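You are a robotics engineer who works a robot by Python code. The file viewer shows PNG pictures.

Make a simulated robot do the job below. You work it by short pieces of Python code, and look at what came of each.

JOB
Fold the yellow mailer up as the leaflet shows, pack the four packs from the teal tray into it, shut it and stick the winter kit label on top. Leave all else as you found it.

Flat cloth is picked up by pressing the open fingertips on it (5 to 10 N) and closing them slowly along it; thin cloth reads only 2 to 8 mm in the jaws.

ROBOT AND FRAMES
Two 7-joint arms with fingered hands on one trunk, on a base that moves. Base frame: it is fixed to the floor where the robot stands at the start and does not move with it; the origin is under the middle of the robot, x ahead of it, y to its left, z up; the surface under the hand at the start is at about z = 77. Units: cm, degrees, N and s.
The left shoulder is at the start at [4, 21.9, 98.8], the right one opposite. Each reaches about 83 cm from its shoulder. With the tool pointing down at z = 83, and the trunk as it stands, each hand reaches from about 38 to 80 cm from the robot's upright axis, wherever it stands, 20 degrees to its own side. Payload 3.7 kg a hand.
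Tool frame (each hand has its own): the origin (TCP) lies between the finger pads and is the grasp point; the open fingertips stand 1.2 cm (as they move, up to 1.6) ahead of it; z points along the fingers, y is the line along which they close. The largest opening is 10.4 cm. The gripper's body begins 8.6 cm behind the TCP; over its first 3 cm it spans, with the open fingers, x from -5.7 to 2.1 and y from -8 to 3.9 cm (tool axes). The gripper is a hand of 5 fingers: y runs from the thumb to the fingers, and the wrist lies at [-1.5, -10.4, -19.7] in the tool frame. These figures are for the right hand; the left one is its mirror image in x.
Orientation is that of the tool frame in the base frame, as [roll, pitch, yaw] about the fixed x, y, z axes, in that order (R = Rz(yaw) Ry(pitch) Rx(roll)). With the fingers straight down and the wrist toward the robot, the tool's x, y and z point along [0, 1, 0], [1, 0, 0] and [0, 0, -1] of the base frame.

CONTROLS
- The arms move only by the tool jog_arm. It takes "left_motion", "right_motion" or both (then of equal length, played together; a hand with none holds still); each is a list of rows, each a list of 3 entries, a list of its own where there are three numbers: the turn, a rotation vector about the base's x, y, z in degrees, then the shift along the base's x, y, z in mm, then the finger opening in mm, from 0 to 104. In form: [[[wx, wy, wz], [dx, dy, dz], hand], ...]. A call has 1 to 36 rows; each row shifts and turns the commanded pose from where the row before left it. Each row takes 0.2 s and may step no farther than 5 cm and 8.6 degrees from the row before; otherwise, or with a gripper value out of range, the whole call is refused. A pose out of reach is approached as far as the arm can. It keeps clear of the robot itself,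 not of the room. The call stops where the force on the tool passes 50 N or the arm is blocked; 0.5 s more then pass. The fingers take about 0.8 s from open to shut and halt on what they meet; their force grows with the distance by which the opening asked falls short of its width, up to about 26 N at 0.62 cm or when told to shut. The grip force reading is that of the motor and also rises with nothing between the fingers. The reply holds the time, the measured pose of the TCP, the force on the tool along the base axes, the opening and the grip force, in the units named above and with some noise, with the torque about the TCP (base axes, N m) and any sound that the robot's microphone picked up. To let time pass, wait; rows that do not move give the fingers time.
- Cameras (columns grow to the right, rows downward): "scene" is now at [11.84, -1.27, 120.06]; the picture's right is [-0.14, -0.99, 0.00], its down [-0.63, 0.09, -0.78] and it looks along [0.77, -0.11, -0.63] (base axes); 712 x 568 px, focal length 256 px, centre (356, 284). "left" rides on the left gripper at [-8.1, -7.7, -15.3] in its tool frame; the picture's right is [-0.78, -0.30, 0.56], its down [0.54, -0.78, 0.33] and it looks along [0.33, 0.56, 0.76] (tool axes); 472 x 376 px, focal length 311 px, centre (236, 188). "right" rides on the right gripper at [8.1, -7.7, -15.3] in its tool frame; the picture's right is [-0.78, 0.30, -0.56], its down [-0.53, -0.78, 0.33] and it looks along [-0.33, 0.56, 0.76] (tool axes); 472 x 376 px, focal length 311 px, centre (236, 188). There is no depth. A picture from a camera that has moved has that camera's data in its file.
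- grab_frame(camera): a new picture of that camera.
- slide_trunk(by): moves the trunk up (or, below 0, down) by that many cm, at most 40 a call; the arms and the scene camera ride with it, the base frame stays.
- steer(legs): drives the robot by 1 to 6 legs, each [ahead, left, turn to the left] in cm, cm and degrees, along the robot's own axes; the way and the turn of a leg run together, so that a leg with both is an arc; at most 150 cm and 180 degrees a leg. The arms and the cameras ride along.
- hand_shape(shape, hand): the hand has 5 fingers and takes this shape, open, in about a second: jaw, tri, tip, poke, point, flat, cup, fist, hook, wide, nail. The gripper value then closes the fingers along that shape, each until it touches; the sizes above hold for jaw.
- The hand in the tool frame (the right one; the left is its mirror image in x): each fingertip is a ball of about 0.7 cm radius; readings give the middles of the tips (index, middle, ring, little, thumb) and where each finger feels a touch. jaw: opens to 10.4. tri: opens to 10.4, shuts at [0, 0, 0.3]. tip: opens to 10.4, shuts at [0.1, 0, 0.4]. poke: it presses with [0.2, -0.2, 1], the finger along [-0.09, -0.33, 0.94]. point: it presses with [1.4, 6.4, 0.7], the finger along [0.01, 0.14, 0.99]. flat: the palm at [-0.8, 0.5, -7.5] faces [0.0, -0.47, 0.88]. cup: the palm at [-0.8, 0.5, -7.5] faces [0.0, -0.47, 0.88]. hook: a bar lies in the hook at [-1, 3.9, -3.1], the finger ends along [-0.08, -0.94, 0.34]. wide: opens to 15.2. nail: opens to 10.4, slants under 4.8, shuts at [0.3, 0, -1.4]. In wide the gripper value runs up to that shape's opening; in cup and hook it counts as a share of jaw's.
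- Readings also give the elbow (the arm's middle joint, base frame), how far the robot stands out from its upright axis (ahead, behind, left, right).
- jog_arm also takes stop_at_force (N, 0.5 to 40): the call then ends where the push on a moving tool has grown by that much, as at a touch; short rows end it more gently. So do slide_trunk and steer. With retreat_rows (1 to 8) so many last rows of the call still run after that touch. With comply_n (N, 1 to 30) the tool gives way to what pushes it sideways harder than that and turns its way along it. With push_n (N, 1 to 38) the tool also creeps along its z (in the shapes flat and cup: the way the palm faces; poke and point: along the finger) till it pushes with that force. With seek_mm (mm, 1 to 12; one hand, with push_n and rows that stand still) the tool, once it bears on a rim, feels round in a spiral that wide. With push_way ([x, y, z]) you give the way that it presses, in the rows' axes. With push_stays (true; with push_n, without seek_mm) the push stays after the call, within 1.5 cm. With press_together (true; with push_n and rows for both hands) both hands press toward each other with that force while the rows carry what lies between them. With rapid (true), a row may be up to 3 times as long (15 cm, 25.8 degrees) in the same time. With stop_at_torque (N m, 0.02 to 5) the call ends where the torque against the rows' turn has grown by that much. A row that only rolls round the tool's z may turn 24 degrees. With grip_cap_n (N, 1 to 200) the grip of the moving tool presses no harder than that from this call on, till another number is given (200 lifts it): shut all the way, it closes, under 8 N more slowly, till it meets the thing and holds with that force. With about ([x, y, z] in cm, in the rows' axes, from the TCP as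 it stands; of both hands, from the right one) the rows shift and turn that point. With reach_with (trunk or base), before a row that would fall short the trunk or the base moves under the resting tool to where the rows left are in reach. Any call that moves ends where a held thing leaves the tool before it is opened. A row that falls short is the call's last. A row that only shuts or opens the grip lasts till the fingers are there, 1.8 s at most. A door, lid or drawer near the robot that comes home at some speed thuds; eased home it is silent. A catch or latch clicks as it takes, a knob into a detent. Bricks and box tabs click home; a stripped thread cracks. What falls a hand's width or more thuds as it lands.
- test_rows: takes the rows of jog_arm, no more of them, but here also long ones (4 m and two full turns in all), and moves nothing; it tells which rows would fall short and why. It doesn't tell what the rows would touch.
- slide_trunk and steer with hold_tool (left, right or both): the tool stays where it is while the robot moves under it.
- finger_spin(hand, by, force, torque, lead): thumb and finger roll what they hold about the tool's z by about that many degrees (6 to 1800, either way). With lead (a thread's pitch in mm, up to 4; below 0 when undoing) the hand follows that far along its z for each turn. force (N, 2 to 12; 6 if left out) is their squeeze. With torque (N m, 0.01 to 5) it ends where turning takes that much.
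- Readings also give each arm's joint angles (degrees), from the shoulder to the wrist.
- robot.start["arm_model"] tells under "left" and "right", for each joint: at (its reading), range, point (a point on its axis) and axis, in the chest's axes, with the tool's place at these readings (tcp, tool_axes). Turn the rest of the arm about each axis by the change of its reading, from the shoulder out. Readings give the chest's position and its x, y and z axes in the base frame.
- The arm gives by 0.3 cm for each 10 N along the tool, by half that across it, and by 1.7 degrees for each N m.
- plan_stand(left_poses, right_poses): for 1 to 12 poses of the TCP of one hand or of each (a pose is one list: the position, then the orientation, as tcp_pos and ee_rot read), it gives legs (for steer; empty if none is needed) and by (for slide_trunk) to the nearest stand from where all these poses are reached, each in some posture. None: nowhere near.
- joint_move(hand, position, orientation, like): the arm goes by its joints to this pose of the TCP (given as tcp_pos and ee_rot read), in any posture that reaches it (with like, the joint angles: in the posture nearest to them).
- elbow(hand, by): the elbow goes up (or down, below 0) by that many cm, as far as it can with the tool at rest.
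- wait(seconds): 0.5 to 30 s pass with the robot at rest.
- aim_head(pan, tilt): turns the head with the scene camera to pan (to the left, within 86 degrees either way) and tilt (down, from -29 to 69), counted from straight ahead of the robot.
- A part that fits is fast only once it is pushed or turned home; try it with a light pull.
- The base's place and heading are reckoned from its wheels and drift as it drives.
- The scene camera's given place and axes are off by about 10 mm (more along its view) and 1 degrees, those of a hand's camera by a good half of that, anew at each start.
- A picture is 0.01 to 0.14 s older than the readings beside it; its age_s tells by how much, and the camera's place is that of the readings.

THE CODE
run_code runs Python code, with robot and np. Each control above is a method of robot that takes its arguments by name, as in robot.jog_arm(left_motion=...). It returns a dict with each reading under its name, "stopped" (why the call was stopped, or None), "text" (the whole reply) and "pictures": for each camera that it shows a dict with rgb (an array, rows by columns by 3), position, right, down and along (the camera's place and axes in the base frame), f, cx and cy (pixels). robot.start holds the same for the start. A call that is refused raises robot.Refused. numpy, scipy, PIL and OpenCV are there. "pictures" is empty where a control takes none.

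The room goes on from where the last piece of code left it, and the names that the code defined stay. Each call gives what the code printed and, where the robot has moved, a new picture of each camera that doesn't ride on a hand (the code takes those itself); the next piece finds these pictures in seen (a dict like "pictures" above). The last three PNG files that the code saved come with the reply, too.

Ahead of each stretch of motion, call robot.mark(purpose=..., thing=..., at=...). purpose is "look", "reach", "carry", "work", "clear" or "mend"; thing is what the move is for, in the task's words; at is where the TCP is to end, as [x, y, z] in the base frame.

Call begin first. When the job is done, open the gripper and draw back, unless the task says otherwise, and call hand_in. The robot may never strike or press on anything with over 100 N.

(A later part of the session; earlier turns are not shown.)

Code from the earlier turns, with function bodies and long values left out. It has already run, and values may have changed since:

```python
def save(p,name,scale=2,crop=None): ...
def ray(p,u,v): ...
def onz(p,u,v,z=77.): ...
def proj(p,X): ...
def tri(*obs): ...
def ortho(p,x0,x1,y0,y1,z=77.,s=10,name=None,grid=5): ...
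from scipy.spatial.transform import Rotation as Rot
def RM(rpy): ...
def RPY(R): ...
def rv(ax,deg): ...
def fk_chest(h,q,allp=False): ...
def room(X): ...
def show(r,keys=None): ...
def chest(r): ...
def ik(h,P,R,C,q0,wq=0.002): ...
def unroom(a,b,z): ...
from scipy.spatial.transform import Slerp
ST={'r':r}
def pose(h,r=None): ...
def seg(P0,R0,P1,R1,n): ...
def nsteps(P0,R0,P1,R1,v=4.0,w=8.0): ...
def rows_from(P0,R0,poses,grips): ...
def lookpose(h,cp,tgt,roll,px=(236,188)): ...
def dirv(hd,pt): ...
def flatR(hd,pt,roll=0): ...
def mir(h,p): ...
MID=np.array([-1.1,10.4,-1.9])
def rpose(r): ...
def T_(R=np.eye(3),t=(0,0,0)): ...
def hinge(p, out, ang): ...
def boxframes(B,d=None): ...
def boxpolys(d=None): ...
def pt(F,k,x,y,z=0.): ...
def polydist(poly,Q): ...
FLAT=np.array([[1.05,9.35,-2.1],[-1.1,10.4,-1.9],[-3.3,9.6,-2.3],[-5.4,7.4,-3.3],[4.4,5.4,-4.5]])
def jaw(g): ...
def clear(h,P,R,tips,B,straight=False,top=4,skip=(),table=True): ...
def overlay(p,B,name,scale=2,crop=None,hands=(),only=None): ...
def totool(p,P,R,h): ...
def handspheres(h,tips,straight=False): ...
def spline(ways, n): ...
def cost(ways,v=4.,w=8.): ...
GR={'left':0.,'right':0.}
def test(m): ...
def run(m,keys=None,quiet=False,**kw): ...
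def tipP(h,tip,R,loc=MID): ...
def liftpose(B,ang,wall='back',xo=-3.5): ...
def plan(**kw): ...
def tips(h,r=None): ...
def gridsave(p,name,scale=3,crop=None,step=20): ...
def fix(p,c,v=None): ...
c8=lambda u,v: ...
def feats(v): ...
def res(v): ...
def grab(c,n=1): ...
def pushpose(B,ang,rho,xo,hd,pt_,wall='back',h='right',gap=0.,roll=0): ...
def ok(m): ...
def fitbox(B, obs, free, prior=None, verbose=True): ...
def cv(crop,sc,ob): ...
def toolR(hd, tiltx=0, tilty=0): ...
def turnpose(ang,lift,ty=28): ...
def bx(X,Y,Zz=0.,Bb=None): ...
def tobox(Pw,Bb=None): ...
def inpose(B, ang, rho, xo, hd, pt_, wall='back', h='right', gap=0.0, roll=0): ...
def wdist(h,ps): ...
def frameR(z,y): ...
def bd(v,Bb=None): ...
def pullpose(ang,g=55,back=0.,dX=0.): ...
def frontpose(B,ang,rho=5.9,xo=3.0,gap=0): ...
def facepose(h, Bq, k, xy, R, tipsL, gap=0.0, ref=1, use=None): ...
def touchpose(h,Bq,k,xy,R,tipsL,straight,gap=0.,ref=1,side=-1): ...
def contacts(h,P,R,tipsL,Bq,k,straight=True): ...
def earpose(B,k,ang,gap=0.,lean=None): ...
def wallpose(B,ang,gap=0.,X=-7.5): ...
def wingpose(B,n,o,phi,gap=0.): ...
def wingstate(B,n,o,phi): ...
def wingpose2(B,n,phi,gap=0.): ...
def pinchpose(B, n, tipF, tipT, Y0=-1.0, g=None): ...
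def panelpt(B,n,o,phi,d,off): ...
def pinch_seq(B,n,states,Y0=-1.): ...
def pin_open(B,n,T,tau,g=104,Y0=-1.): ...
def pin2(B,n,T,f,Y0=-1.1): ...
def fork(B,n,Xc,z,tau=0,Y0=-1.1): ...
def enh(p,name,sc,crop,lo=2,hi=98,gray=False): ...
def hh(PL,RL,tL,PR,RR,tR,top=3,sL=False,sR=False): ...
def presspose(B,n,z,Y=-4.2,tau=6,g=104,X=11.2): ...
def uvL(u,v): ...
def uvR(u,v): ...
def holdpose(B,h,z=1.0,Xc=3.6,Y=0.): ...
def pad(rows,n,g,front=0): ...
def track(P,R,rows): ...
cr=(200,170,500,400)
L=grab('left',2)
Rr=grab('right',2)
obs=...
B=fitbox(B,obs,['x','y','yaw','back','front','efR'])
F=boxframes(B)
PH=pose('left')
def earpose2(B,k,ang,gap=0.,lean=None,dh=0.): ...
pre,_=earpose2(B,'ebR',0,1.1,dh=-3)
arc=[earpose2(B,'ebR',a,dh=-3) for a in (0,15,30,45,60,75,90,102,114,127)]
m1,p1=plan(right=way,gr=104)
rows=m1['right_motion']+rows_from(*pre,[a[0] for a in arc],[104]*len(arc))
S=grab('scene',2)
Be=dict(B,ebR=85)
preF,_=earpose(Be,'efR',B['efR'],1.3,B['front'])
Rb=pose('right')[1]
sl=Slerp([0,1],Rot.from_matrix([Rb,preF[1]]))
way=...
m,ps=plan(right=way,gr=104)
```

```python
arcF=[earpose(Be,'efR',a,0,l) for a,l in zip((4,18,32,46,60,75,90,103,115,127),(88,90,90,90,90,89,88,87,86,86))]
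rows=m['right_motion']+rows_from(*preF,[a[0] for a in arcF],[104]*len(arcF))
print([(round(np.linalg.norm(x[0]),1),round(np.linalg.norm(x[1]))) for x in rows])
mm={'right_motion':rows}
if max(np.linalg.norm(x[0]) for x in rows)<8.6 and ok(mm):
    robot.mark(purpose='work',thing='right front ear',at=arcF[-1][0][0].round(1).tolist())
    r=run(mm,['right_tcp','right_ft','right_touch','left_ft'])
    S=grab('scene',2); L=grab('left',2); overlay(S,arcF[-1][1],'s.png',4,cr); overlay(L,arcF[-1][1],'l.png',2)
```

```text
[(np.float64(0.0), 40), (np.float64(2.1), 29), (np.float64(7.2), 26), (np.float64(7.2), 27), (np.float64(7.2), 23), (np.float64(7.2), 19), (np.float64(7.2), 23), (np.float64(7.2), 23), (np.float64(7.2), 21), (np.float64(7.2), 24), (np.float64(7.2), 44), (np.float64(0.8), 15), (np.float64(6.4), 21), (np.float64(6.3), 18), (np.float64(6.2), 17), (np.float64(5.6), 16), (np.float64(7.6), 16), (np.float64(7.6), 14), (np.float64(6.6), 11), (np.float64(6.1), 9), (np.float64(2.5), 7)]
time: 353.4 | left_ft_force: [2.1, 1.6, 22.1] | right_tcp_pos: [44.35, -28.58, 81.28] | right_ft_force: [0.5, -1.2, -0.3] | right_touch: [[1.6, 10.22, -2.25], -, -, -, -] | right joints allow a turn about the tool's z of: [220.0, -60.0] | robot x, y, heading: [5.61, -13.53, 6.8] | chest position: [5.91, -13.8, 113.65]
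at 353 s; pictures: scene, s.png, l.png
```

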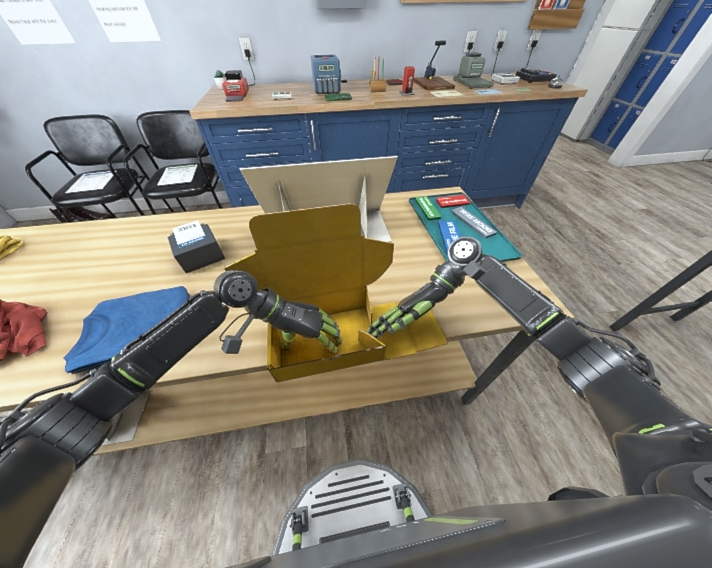

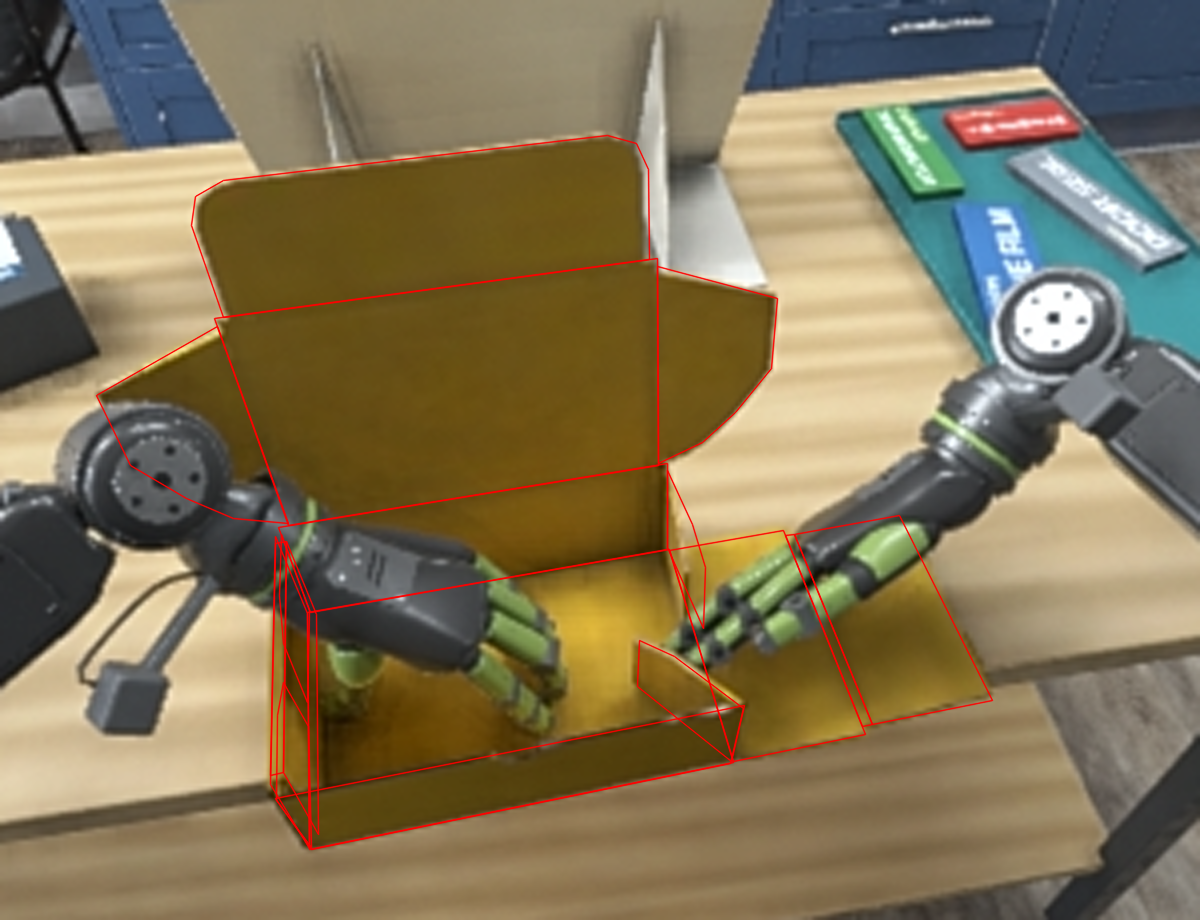

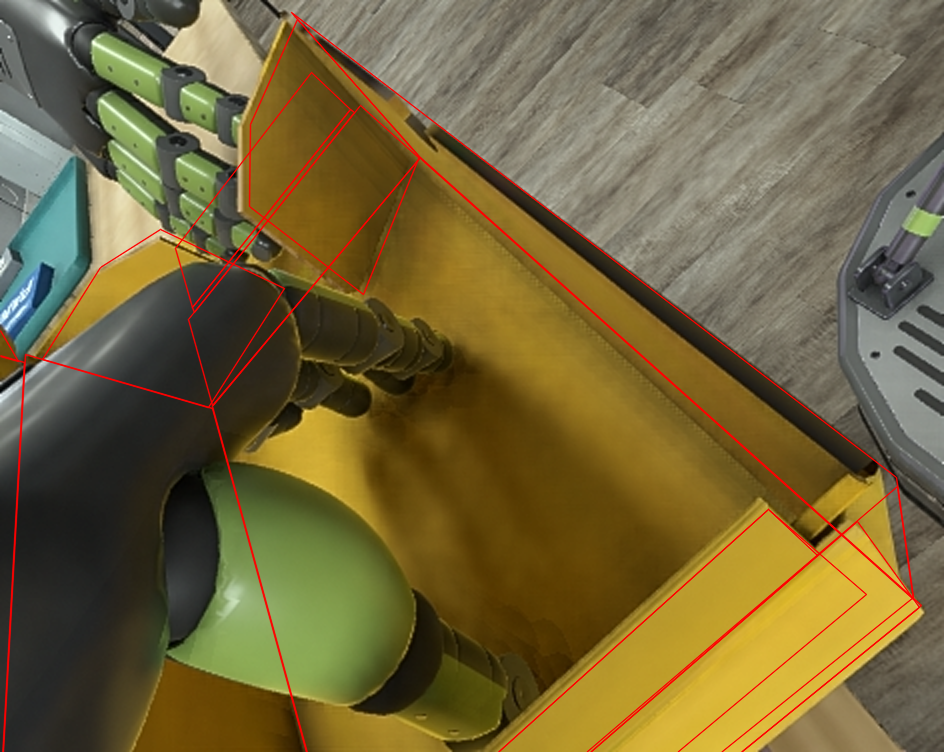

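```python
B=dict(B,ebR=90,efR=86,front=87)
def wingposeR(B,o,phi,gap=0.):
    t=o+max(phi-15,0)
    hd=np.interp(t,[0,15,45,90],[28,34,68,88]); p_=np.interp(t,[0,20,50,90,130,180],[30,21,4,-10,-27,-48])
    Y=np.interp(t,[0,12,45,90],[-6.6,-6.4,-2.7,0.3]); d=np.interp(t,[0,60,100],[1.8,2.5,4.3])
    R=flatR(B['yaw']+90+hd,p_)
    return touchpose('right',wingstate(B,'R',o,phi),'inR',(-Y,d),R,FLAT,True,gap)
preW=wingposeR(B,0,0,1.0); R0=pose('right')[1]; sl=Slerp([0,1],Rot.from_matrix([R0,preW[1]]))
way=[tipP('right',bx(15.5,-3,4.8),sl(0.05).as_matrix()),tipP('right',bx(21,-8,4.6),sl(0.45).as_matrix()),tipP('right',bx(23,-10.2,1.0),sl(0.8).as_matrix()),tipP('right',bx(22.8,-9.0,-1.9),sl(0.97).as_matrix()),preW]
m,ps=plan(right=way,gr=104)
for P,R in ps['right']: print(tobox(P+R@MID).round(1),wdist('right',[(P,R)]),clear('right',P,R,FLAT,B,True,top=2))
st=[(0,0),(5,3),(11,6),(18,8),(26,10),(35,12),(45,13),(55,14),(66,14),(77,15),(88,18),(90,30),(90,45),(90,60),(90,75),(90,88)]
arcW=[wingposeR(B,o,p) for o,p in st]+[wingpose2(B,'R',p) for p in (100,112,124)]; st+=[(90,100),(90,112),(90,124)]
for (P,R),(o,p) in zip(arcW,st): print(o,p,tobox(P+R@MID).round(1),wdist('right',[(P,R)]),clear('right',P,R,FLAT,wingstate(B,'R',o,p),True,top=3),hh(*pose('left'),jaw(104),P,R,FLAT,1,sR=True))
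rows=rows_from(*preW,arcW,[104]*len(arcW)); print([(round(np.linalg.norm(x[0]),1),round(np.linalg.norm(x[1]))) for x in rows])
print(ok({'right_motion':m['right_motion']+rows}),len(m['right_motion']+rows))
```

```text
[14.1 -3.   4.7] [49.] [(1.2, 'efR', 'midtip'), (2.3, 'outR', 'littip')]
[16.3 -2.9  5.1] [48.] [(2.9, 'inR', 'littip'), (2.9, 'outR', 'littip')]
[17.7 -3.5  5.4] [46.] [(3.3, 'inR', 'littip'), (3.5, 'table', 'littip')]
[18.8 -4.8  5.3] [43.] [(3.4, 'inR', 'littip'), (3.5, 'table', 'littip')]
[19.8 -6.3  5.1] [41.] [(3.2, 'inR', 'littip'), (3.4, 'table', 'littip')]
[20.6 -7.6  4.8] [40.] [(2.9, 'inR', 'littip'), (3.1, 'table', 'littip')]
[21.3 -8.2  4.5] [39.] [(2.6, 'inR', 'littip'), (3.0, 'table', 'littip')]
[21.8 -8.6  3.9] [39.] [(2.0, 'inR', 'littip'), (2.8, 'table', 'littip')]
[22.3 -9.1  3.1] [40.] [(1.4, 'inR', 'littip'), (2.8, 'table', 'littip')]
[22.7 -9.6  2.2] [41.] [(1.2, 'inR', 'littip'), (3.0, 'spR', 'midtip')]
[ 23.  -10.2   1.1] [43.] [(1.5, 'inR', 'ringtip'), (3.1, 'spR', 'midtip')]
[ 23.1 -10.2  -0.5] [46.] [(1.7, 'inR', 'ringtip'), (3.1, 'outR', 'midtip')]
[22.9 -9.3 -1.9] [48.] [(2.0, 'inR', 'midtip'), (2.8, 'spR', 'midtip')]
[22.4 -6.6 -1.8] [50.] [(0.3, 'table', 'ringtip'), (1.0, 'inR', 'midtip')]
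0 0 [22.4 -6.6 -0.8] [49.] [(0.0, 'inR', 'midtip'), (0.3, 'table', 'ringtip'), (1.1, 'outR', 'idxtip')] [(18.2, 'mid', 'idxtip')]
5 3 [22.5 -6.5  0.3] [47.] [(0.0, 'inR', 'midtip'), (0.1, 'table', 'ringtip'), (0.9, 'outR', 'idxtip')] [(18.1, 'mid', 'idxtip')]
11 6 [22.5 -6.4  1.5] [45.] [(0.0, 'inR', 'midtip'), (0.5, 'table', 'littip'), (0.7, 'spR', 'idxtip')] [(18.1, 'mid', 'idxtip')]
18 8 [22.3 -5.7  2.9] [44.] [(0.0, 'inR', 'midtip'), (0.4, 'spR', 'idxtip'), (0.8, 'outR', 'idxtip')] [(17.8, 'mid', 'idxtip')]
26 10 [21.9 -4.8  4.5] [44.] [(0.0, 'inR', 'idxtip'), (0.5, 'spR', 'idxtip'), (1.1, 'outR', 'idxtip')] [(17.5, 'mid', 'idxtip')]
35 12 [21.1 -3.8  6.1] [44.] [(0.0, 'inR', 'midtip'), (1.0, 'spR', 'idxtip'), (1.6, 'outR', 'idxtip')] [(17.0, 'mid', 'idxtip')]
45 13 [19.9 -2.7  7.8] [45.] [(0.0, 'inR', 'midtip'), (1.5, 'spR', 'idxtip'), (2.1, 'outR', 'idxtip')] [(16.1, 'mid', 'midtip')]
55 14 [18.4 -2.   9.2] [44.] [(0.0, 'inR', 'midtip'), (1.7, 'spR', 'idxtip'), (2.3, 'outR', 'idxtip')] [(15.0, 'mid', 'midtip')]
66 14 [16.6 -1.3 10.5] [44.] [(0.0, 'inR', 'midtip'), (2.1, 'spR', 'midtip'), (2.7, 'outR', 'midtip')] [(13.8, 'ring', 'midtip')]
77 15 [14.4 -0.6 11.8] [44.] [(0.0, 'inR', 'midtip'), (2.6, 'spR', 'midtip'), (3.2, 'outR', 'idxtip')] [(12.4, 'ring', 'midtip')]
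88 18 [11.8  0.3 12.6] [45.] [(0.0, 'inR', 'midtip'), (3.1, 'spR', 'idxtip'), (3.6, 'wR', 'littip')] [(10.5, 'ring', 'midtip')]
90 30 [10.2  0.3 12.7] [43.] [(0.0, 'inR', 'midtip'), (3.3, 'spR', 'idxtip'), (3.7, 'wR', 'littip')] [(9.4, 'ring', 'midtip')]
90 45 [ 9.1  0.3 12.1] [42.] [(0.0, 'inR', 'midtip'), (3.2, 'spR', 'idxtip'), (3.7, 'wR', 'littip')] [(8.2, 'ring', 'midtip')]
90 60 [ 8.2  0.3 11.3] [41.] [(0.0, 'inR', 'midtip'), (3.1, 'spR', 'idxtip'), (3.6, 'lid', 'littip')] [(6.9, 'ring', 'midtip')]
90 75 [ 7.5  0.3 10.2] [41.] [(0.0, 'inR', 'midtip'), (2.9, 'spR', 'idx'), (3.4, 'outR', 'idx')] [(5.7, 'ring', 'midtip')]
90 88 [7.1 0.3 9.2] [41.] [(0.0, 'inR', 'midtip'), (2.5, 'spR', 'littip'), (3.0, 'outR', 'littip')] [(4.7, 'ring', 'midtip')]
90 100 [6.8 0.3 8.2] [41.] [(0.0, 'inR', 'midtip'), (2.5, 'spR', 'littip'), (3.0, 'outR', 'littip')] [(3.9, 'ring', 'midtip')]
90 112 [6.9 0.3 7.1] [41.] [(0.0, 'inR', 'midtip'), (2.0, 'spR', 'littip'), (2.6, 'outR', 'littip')] [(3.6, 'ring', 'midtip')]
90 124 [7.2 0.3 6.2] [41.] [(0.0, 'inR', 'midtip'), (1.5, 'spR', 'littip'), (2.1, 'outR', 'littip')] [(3.4, 'ring', 'midtip')]
[(np.float64(0.0), 10), (np.float64(3.0), 13), (np.float64(3.6), 15), (np.float64(5.9), 18), (np.float64(10.0), 23), (np.float64(11.4), 26), (np.float64(12.7), 30), (np.float64(6.4), 23), (np.float64(6.2), 26), (np.float64(6.2), 27), (np.float64(7.6), 31), (np.float64(5.9), 16), (np.float64(6.4), 9), (np.float64(6.4), 7), (np.float64(6.3), 6), (np.float64(5.5), 4), (np.float64(9.1), 8), (np.float64(4.8), 2), (np.float64(3.2), 4)]
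True 33
at 353 s; pictures: scene
```

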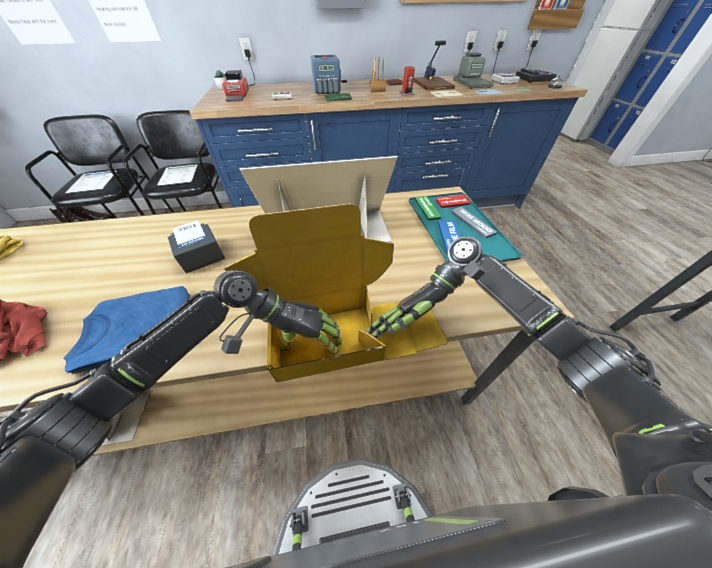

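```python
def wingposeR(B,o,phi,gap=0.):
    t=o+max(phi-15,0)
    hd=np.interp(t,[0,10,45,90],[17,22,62,88]); p_=np.interp(t,[0,20,50,90,130,180],[30,21,4,-10,-27,-48])
    Y=np.interp(t,[0,12,45,90],[-6.55,-6.4,-2.9,0.3]); d=np.interp(t,[0,60,100],[2.4,2.8,4.3])
    R=flatR(B['yaw']+90+hd,p_)
    return touchpose('right',wingstate(B,'R',o,phi),'inR',(-Y,d),R,FLAT,True,gap)
def resample(fn,ts,v=3.2,w=7.8):
    ps=[fn(t) for t in ts]
    c=np.concatenate([[0],np.cumsum([cost([a,b],v,w) for a,b in zip(ps,ps[1:])])])
    n=int(np.ceil(c[-1])); tt=np.interp(np.linspace(0,c[-1],n+1),c,ts); return tt,[fn(t) for t in tt]
preW=wingposeR(B,0,0,1.0); sl=Slerp([0,1],Rot.from_matrix([R0,preW[1]]))
way=[tipP('right',bx(15.5,-3,4.8),sl(0.05).as_matrix()),tipP('right',bx(21,-8,4.6),sl(0.45).as_matrix()),tipP('right',bx(23.2,-10.2,1.0),sl(0.8).as_matrix()),tipP('right',bx(23.2,-9.0,-1.9),sl(0.97).as_matrix()),preW]
m,ps=plan(right=way,gr=104)
w=min(clear('right',P,R,FLAT,B,True,top=1)[0] for P,R in ps['right']); print(w,wdist('right',ps['right']))
so=np.array([0,5,11,18,26,35,45,55,66,77,88,90,90,90,90,90,90,90,90.]); sp_=np.array([0,3,6,8,10,12,13,14,14,15,18,30,45,60,75,88,100,112,124.])
def stW(t): return np.interp(t,np.arange(len(so)),so),np.interp(t,np.arange(len(so)),sp_)
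def fW(t):
    o,p=stW(t)
    if p<=88: return wingposeR(B,o,p)
    R=flatR(B['yaw']+90+88,np.interp(p,[88,124],[-41,-58])); return touchpose('right',wingstate(B,'R',90,p),'inR',(-0.3,4.3),R,FLAT,True,0)
tt,arcW=resample(fW,np.linspace(0,len(so)-1,55),v=2.4)
for t,(P,R) in zip(tt,arcW): print(np.round(stW(t)),clear('right',P,R,FLAT,wingstate(B,'R',*stW(t)),True,top=2),clear('left',*pose('left'),jaw(104),wingstate(B,'R',*stW(t)),top=1,skip=('base','inL','outL','spL','efL','ebL'),table=False))
rowsW=rows_from(*preW,arcW,[104]*len(arcW))
if w[0]>0.3 and ok(m):
    robot.mark(purpose='reach',thing='right side wall',at=preW[0].round(1).tolist())
    r=run(m,['right_tcp','right_ft','right_touch','left_ft'])
    print(tobox(tips('right')).round(1),ok({'right_motion':rowsW}))
    S=grab('scene',2); L=grab('left',2); Rr=grab('right',2); overlay(S,B,'s.png',4,cr); overlay(L,B,'l.png',2); overlay(Rr,B,'r.png',2)
```

```text
(0.6, 'table', 'midtip') [49. 47. 45. 42. 40. 38. 37. 37. 37. 38. 39. 41. 44. 47. 48.]
[0. 0.] [(0.0, 'inR', 'midtip'), (0.6, 'table', 'midtip')] [(2.0, 'wL', 'wrist')]
[9. 5.] [(0.0, 'inR', 'midtip'), (0.7, 'spR', 'idxtip')] [(2.0, 'wL', 'wrist')]
[15.  7.] [(0.0, 'inR', 'midtip'), (0.5, 'spR', 'idxtip')] [(2.0, 'wL', 'wrist')]
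[21.  9.] [(0.0, 'inR', 'idxtip'), (0.6, 'spR', 'idxtip')] [(2.0, 'wL', 'wrist')]
[27. 10.] [(0.0, 'inR', 'idxtip'), (0.8, 'spR', 'idxtip')] [(2.0, 'wL', 'wrist')]
[33. 12.] [(0.0, 'inR', 'idxtip'), (1.1, 'spR', 'idxtip')] [(2.0, 'wL', 'wrist')]
[39. 12.] [(0.0, 'inR', 'idxtip'), (1.4, 'spR', 'idxtip')] [(2.0, 'wL', 'wrist')]
[45. 13.] [(0.0, 'inR', 'midtip'), (1.6, 'spR', 'idxtip')] [(2.0, 'wL', 'wrist')]
[55. 14.] [(0.0, 'inR', 'midtip'), (1.9, 'spR', 'idxtip')] [(2.0, 'wL', 'wrist')]
[65. 14.] [(0.0, 'inR', 'midtip'), (2.2, 'spR', 'idxtip')] [(2.0, 'wL', 'wrist')]
[74. 15.] [(0.0, 'inR', 'midtip'), (2.6, 'spR', 'idxtip')] [(2.0, 'wL', 'wrist')]
[82. 16.] [(0.0, 'inR', 'midtip'), (3.0, 'spR', 'idxtip')] [(2.0, 'wL', 'wrist')]
[89. 22.] [(0.0, 'inR', 'midtip'), (3.3, 'spR', 'idxtip')] [(2.0, 'wL', 'wrist')]
[90. 39.] [(0.0, 'inR', 'midtip'), (3.3, 'spR', 'idxtip')] [(2.0, 'wL', 'wrist')]
[90. 57.] [(0.0, 'inR', 'midtip'), (3.1, 'spR', 'idxtip')] [(2.0, 'wL', 'wrist')]
[90. 75.] [(0.0, 'inR', 'midtip'), (2.9, 'spR', 'idx')] [(2.0, 'wL', 'wrist')]
[90. 92.] [(0.0, 'inR', 'midtip'), (2.4, 'spR', 'littip')] [(2.0, 'inR', 'lit')]
[ 90. 108.] [(0.0, 'inR', 'midtip'), (1.9, 'spR', 'littip')] [(1.1, 'inR', 'ring')]
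[ 90. 124.] [(0.0, 'inR', 'midtip'), (1.4, 'spR', 'littip')] [(1.5, 'inR', 'ring')]
time: 357.0 | left_ft_force: [3.0, 0.1, 18.9] | right_tcp_pos: [41.69, -33.02, 65.41] | right_ft_force: [-0.2, 0.5, -1.1] | right joints allow a turn about the tool's z of: [30.0, -310.0] | robot x, y, heading: [5.61, -13.53, 6.8] | chest position: [5.67, -13.67, 113.57]
[[ 21.2  -8.4  -2.3]
 [ 23.   -6.8  -1.8]
 [ 25.5  -6.8  -2.2]
 [ 28.1  -8.3  -3.5]
 [ 19.6 -13.   -4.6]] True
at 357 s; pictures: scene, s.png, l.png, r.png
```

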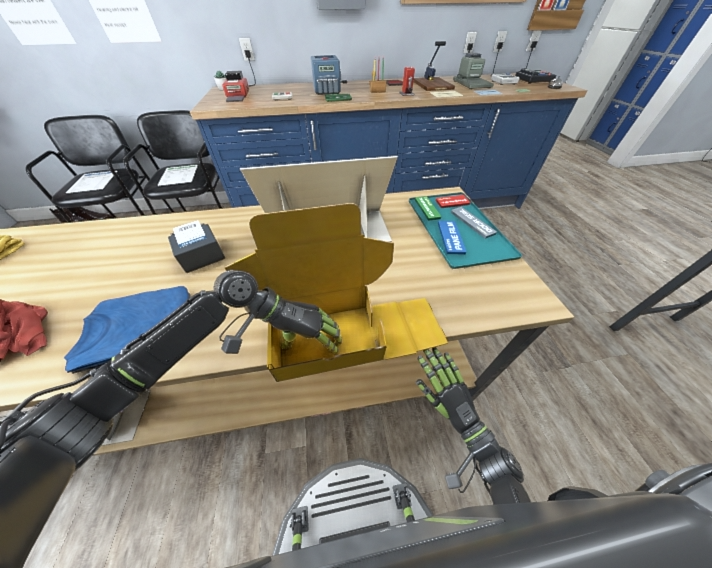

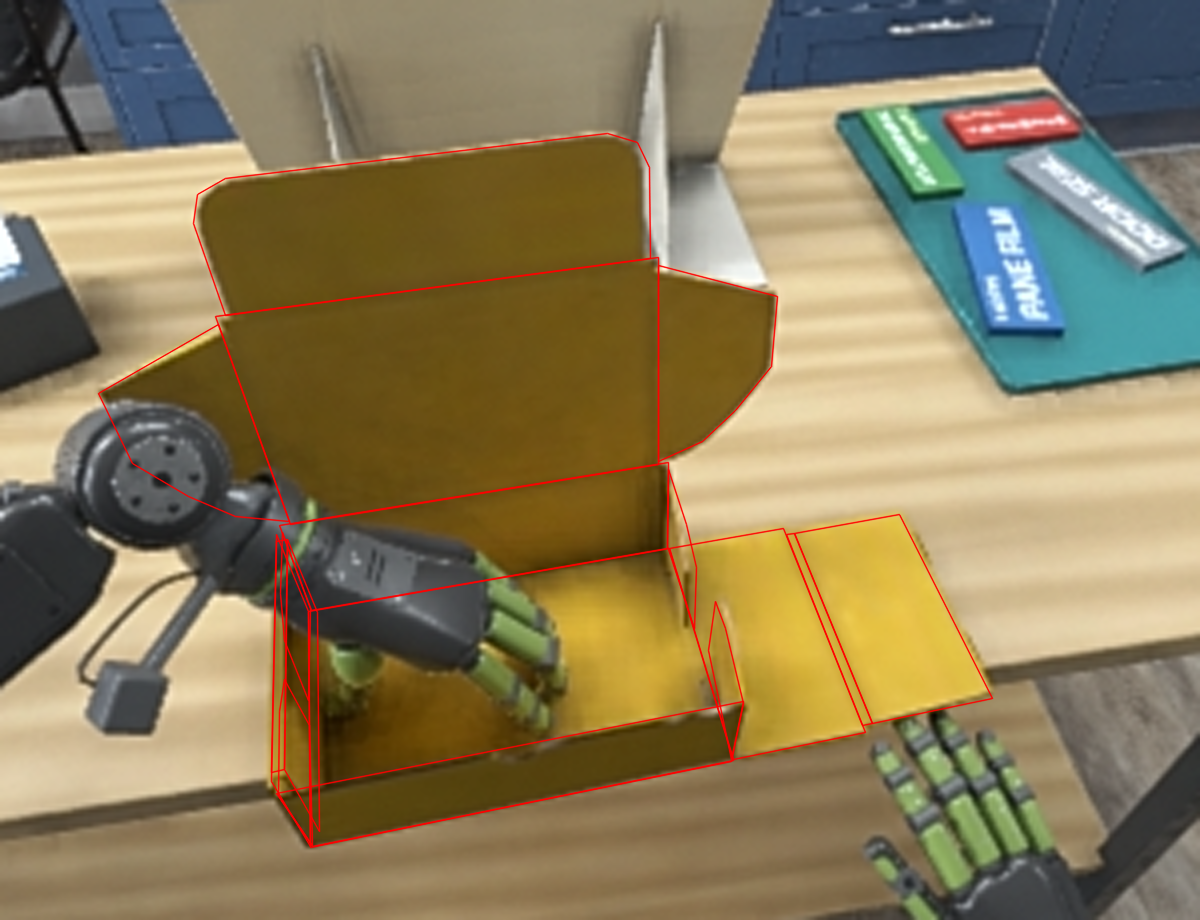

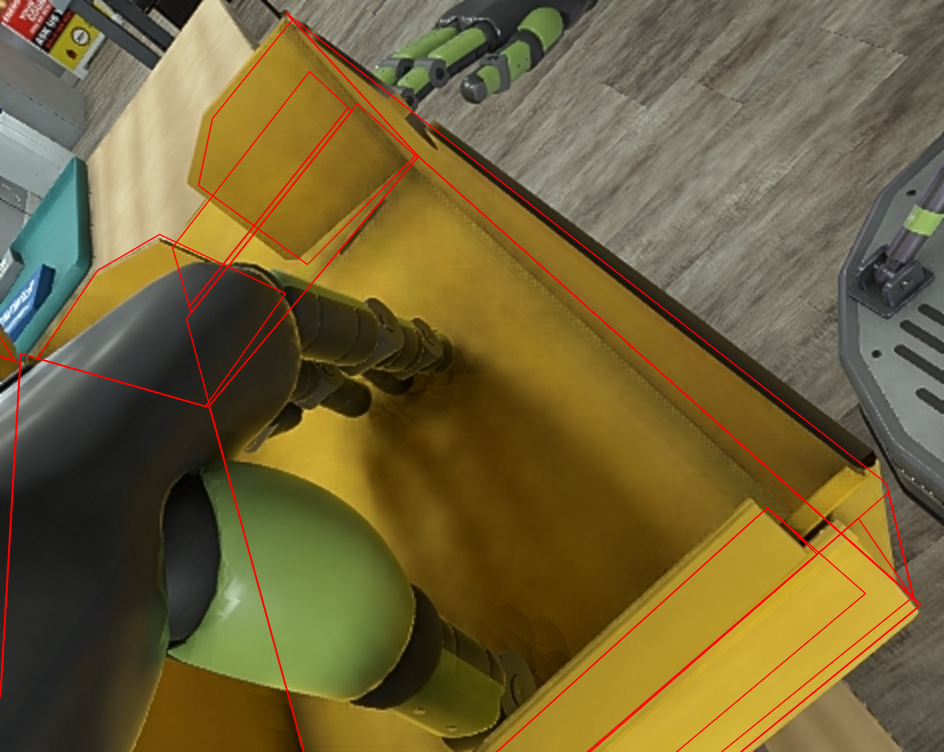

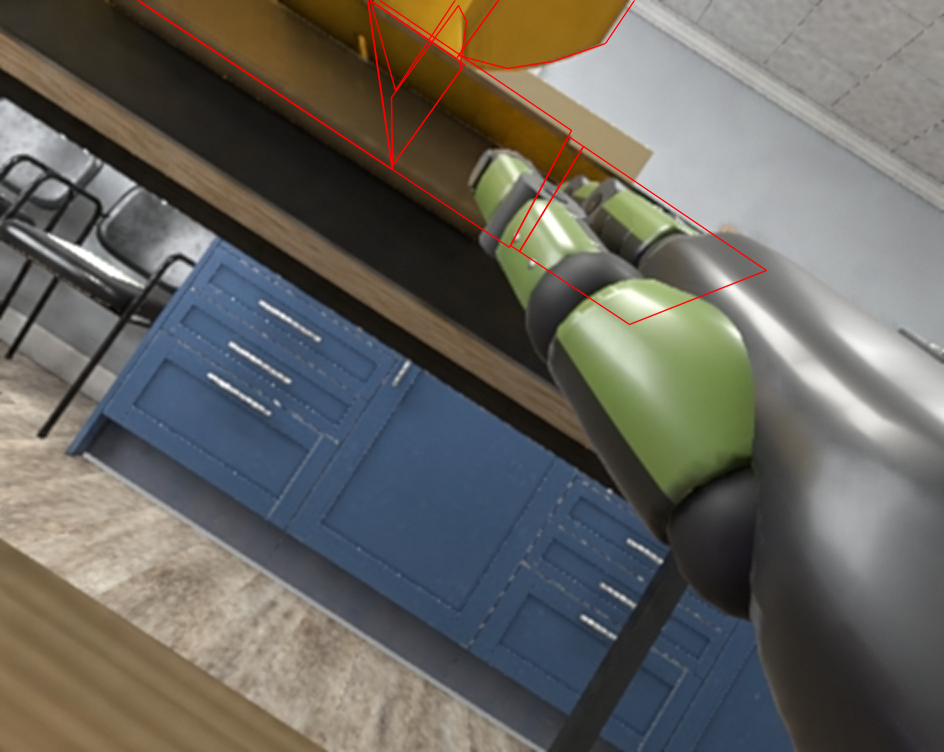

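```python
robot.mark(purpose='work',thing='right side wall: raise it and roll the panel over',at=arcW[-1][0].round(1).tolist())
rowsW=rows_from(*pose('right'),arcW,[104]*len(arcW))
r=run({'right_motion':rowsW},['right_tcp','right_ft','right_touch','left_ft'])
Bt=wingstate(B,'R',90,124)
S=grab('scene',2); L=grab('left',2); Rr=grab('right',2); overlay(S,Bt,'s.png',4,cr); overlay(L,Bt,'l.png',2); overlay(Rr,Bt,'r.png',2)
```

```text
time: 361.5 | left_ft_force: [2.1, -0.9, 22.3] | right_tcp_pos: [50.44, -25.53, 87.48] | right_ft_force: [-1.2, 0.3, 2.4] | right_touch: [[1.2, 9.46, -1.58], [-1.25, 11.14, -2.09], [-3.17, 9.98, -1.88], -, -] | right joints allow a turn about the tool's z of: [180.0, -150.0] | robot x, y, heading: [5.61, -13.53, 6.8] | chest position: [5.68, -13.75, 113.6]
at 361 s; pictures: scene, s.png, l.png, r.png
```

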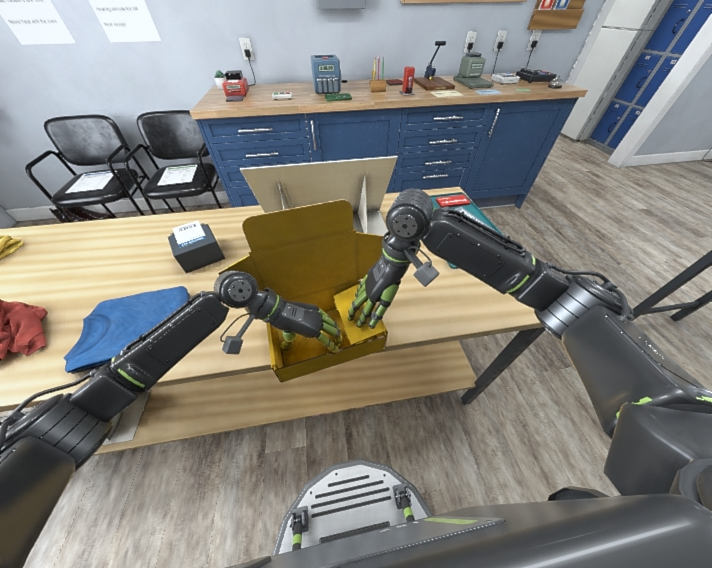

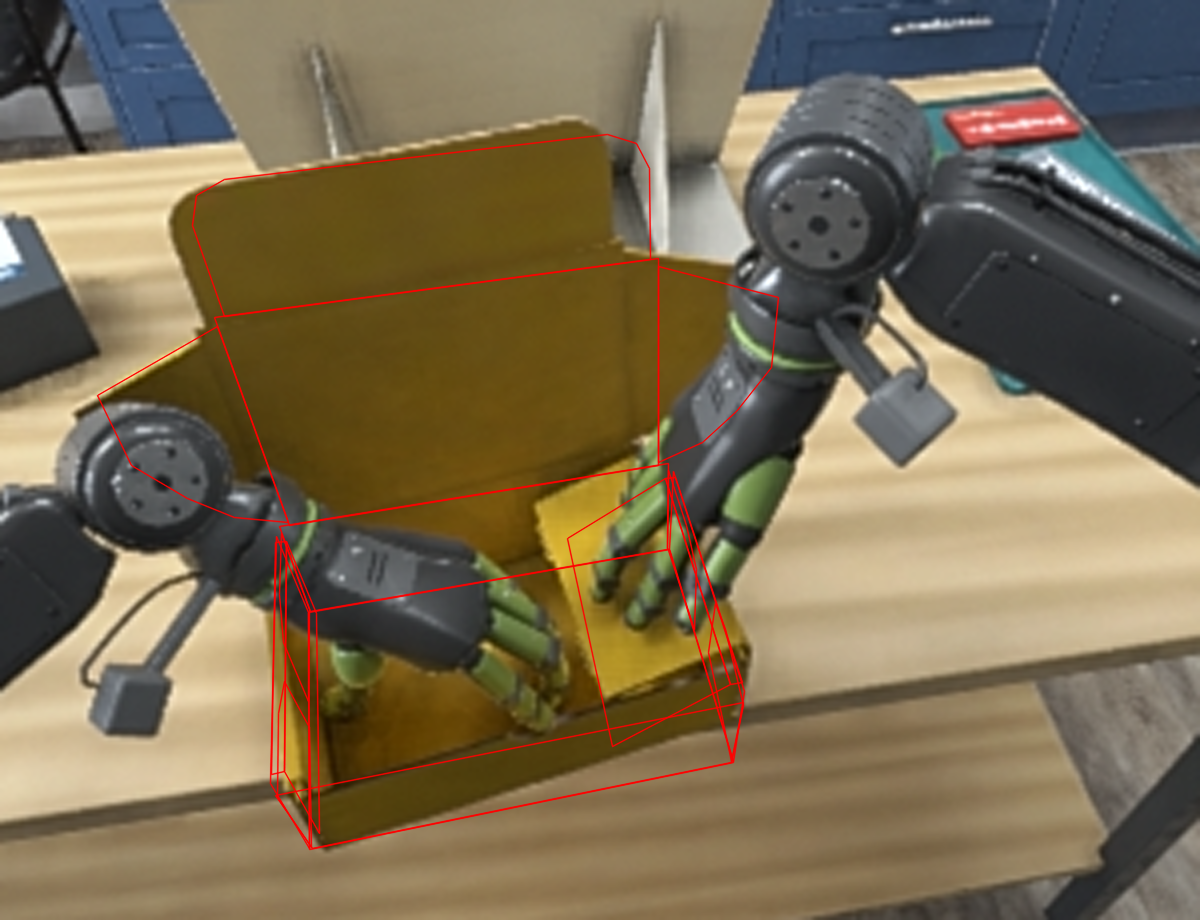

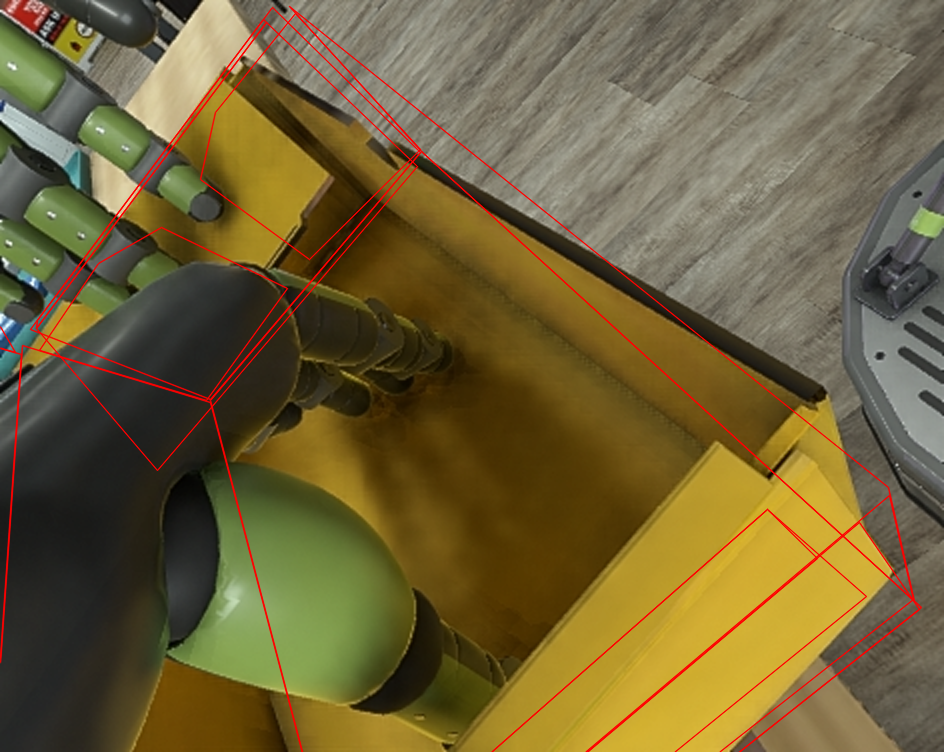

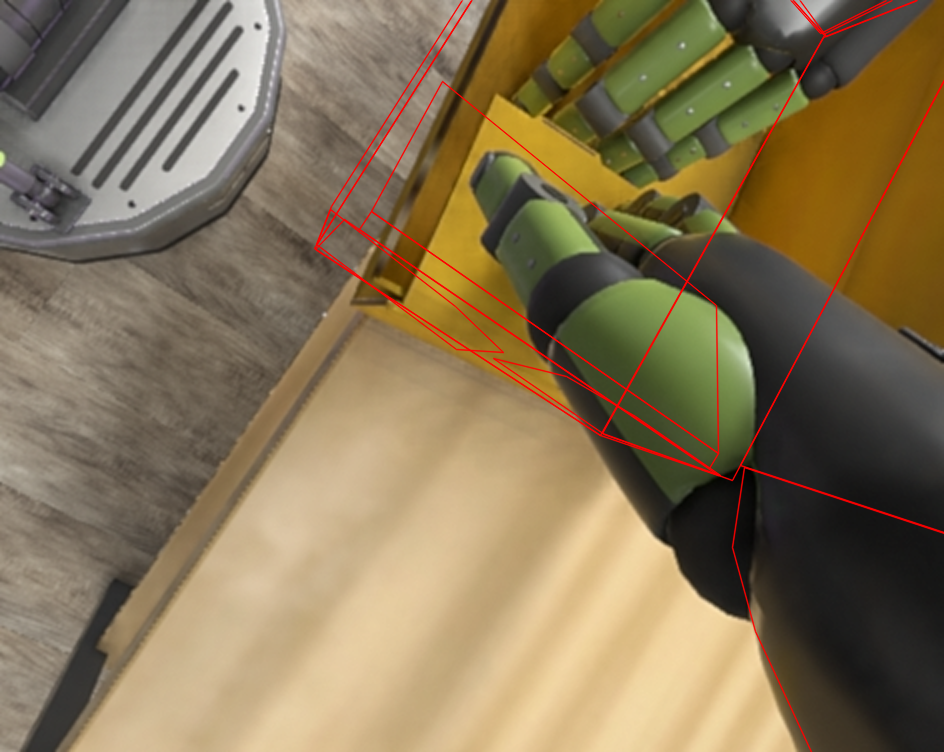

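```python
obs=[(S,cv(cr,4,{('inR',7.25,7.6):(609,697),('inR',-7.25,7.6):(535,503),('base',-11.95,-7.8):(327,851),('wL',11.3,6.8):(75,413),('outR',7.75,8.05):(749,648)})),
     (L,cv((0,0),2,{('inR',7.25,7.6):(333,177),('inL',-7.25,0):(716,442),('base',-11.95,-7.8):(893,573),('outR',7.75,8.05):(226,68)})),
     (Rr,cv((0,0),2,{('inR',7.25,7.6):(498,95),('outR',7.75,8.05):(386,304),('base',11.95,-7.8):(353,302)}))]
Bt=fitbox(dict(wingstate(B,'R',88,124),spR=55,inR=69,yaw=-75),obs,['x','y','yaw','outR','inR'])
overlay(S,Bt,'s.png',4,cr); overlay(L,Bt,'l.png',2); overlay(Rr,Bt,'r.png',2)
B=Bt; print(tobox(tips('left')).round(1),tobox(tips('right')).round(1),room(bx(0,0)),room(bx(11.5,-4.2)))
```

```text
{'x': 49.93, 'y': -8.27, 'yaw': -74.92, 'outR': 88.25, 'inR': 55.63} res [0.1 0.4 0.8 0.4 0.2 0.5 0.4 0.4 0.1 0.4 0.3 3.7 0.3 0.3 1.1 2.  0.7 2.7 0.1 0.4 3.6 1.2 1.3 1. ]
[[  1.3  -4.5   0.8]
 [  2.1  -3.1   0.7]
 [  2.5  -1.4   1.2]
 [  2.7  -0.    3.1]
 [-10.    0.5   0.7]] [[ 7.6 -3.8  7.5]
 [ 6.4 -1.2  7.1]
 [ 7.7  0.6  7.5]
 [ 9.3  2.6  9.5]
 [ 9.1 -6.9 11.6]] [ 48.55 -14.29] [ 46.01 -26.27]
at 361 s; pictures: s.png, l.png, r.png
```

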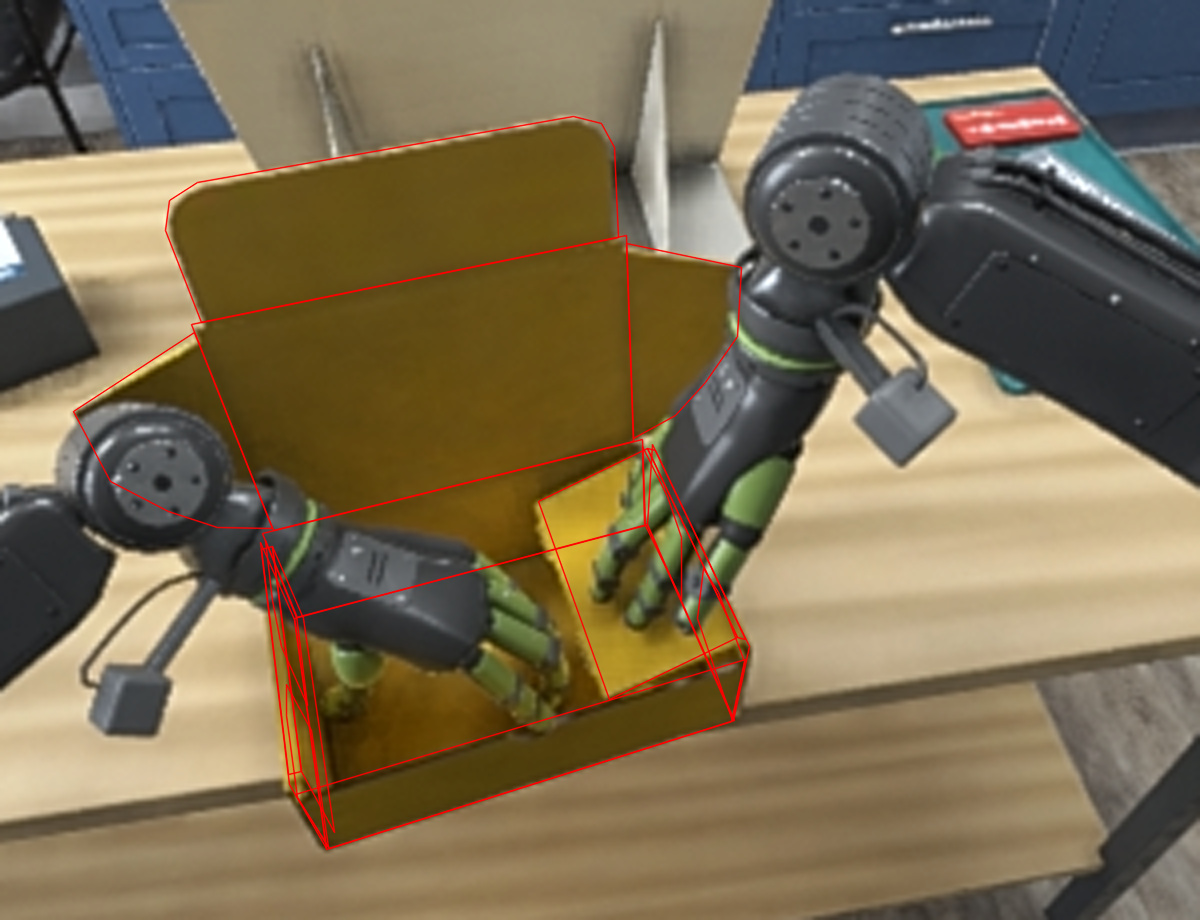

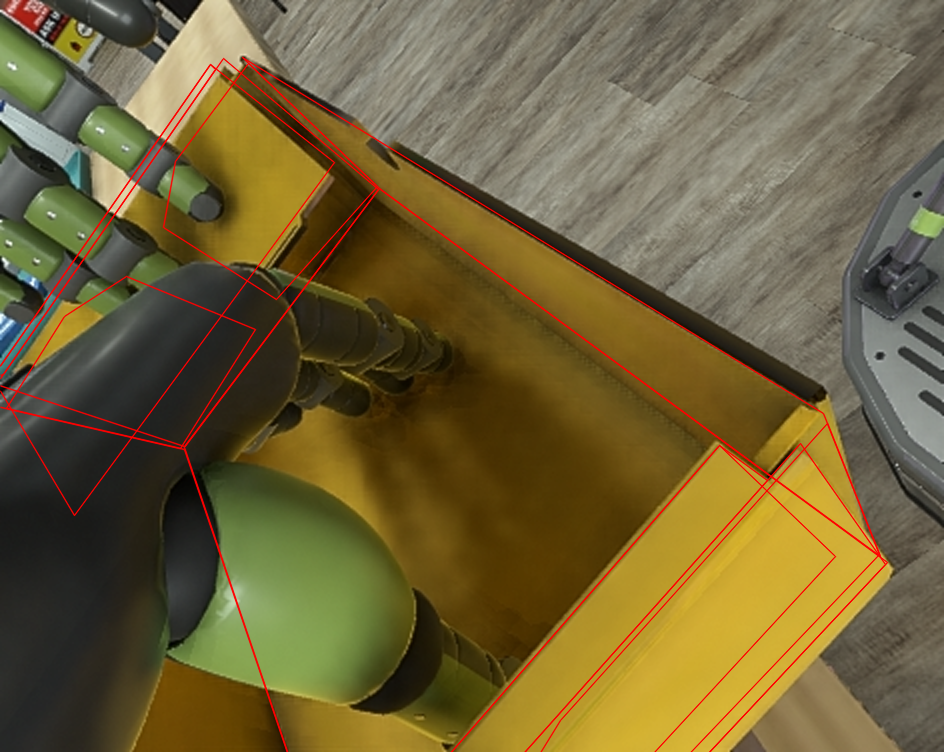

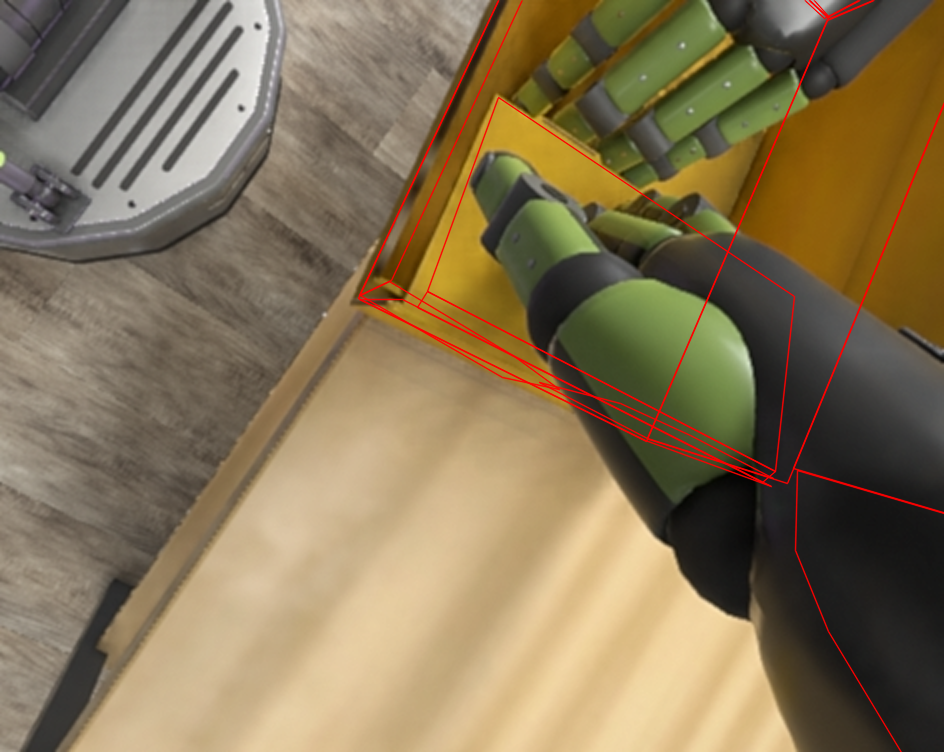

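```python
Brest=dict(B,outR=64,spR=38,inR=40)
P0,R0=pose('right'); Pe,Re=fork(B,'R',21.5,11.5,26,Y0=0.1)
sl=Slerp([0,1],Rot.from_matrix([R0,Re]))
way=[tipP('right',bx(8.3,-1,11.2),sl(0.25).as_matrix()),tipP('right',bx(11,-0.3,15.2),sl(0.65).as_matrix()),(Pe,Re)]
m,ps=plan(right=way,gr=104)
for P,R in ps['right']: print(tobox(P+R@MID).round(1),tobox(P).round(1),wdist('right',[(P,R)]),clear('right',P,R,FLAT,Brest,True,top=2))
print(clear('right',Pe,Re,jaw(104),Brest),ok(m))
if ok(m):
    robot.mark(purpose='reach',thing='right side wall: fork over the fold',at=Pe.round(1).tolist())
    r=run(m,['right_tcp','right_ft','right_touch','left_ft'])
    r=robot.hand_shape(shape='jaw',hand='right'); ST['r']=r; GR['right']=104; show(r,['right_grip','right_touch'])
    S=grab('scene',2); L=grab('left',2); Rr=grab('right',2); overlay(S,Brest,'s.png',4,cr); overlay(L,Brest,'l.png',2); overlay(Rr,Brest,'r.png',2)
```

```text
[ 7.7 -1.2  9.3] [17.8 -3.6 11.6] [42.] [(-0.8, 'inR', 'littip'), (3.7, 'ebR', 'littip')]
[ 8.3 -1.  11.2] [18.6 -3.3 12.2] [42.] [(-0.8, 'inR', 'mid'), (4.5, 'efR', 'idxtip')]
[ 9.1 -0.8 12.5] [19.6 -2.9 12.2] [43.] [(-0.5, 'inR', 'midtip'), (5.0, 'wR', 'littip')]
[10.1 -0.7 13.7] [20.4 -2.6 12.2] [45.] [(0.6, 'inR', 'midtip'), (4.9, 'wR', 'littip')]
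[10.9 -0.4 15. ] [21.  -2.1 12.2] [46.] [(2.1, 'inR', 'midtip'), (4.6, 'wR', 'littip')]
[11.5  0.1 16.1] [21.2 -1.4 12.1] [48.] [(3.4, 'inR', 'midtip'), (4.2, 'wR', 'littip')]
[12.2  0.6 17. ] [21.4 -0.7 11.8] [50.] [(3.6, 'wR', 'littip'), (4.5, 'inR', 'midtip')]
[13.   1.2 17.8] [21.5  0.1 11.5] [52.] [(3.0, 'wR', 'littip'), (5.6, 'inR', 'midtip')]
[(3.9, 'wR', 'littip'), (4.3, 'inR', 'midtip'), (5.1, 'spR', 'midtip'), (5.7, 'outR', 'midtip')] True
time: 363.7 | left_ft_force: [1.2, -0.9, 23.7] | right_tcp_pos: [55.54, -29.13, 88.59] | right_ft_force: [0.4, -0.9, -0.3] | right joints allow a turn about the tool's z of: [260.0, -100.0] | robot x, y, heading: [5.61, -13.53, 6.8] | chest position: [5.71, -13.76, 113.59]
time: 364.6 | right_gripper_width: 9.67 | robot x, y, heading: [5.61, -13.53, 6.8] | chest position: [5.74, -13.78, 113.59]
at 365 s; pictures: scene, s.png, l.png, r.png
```

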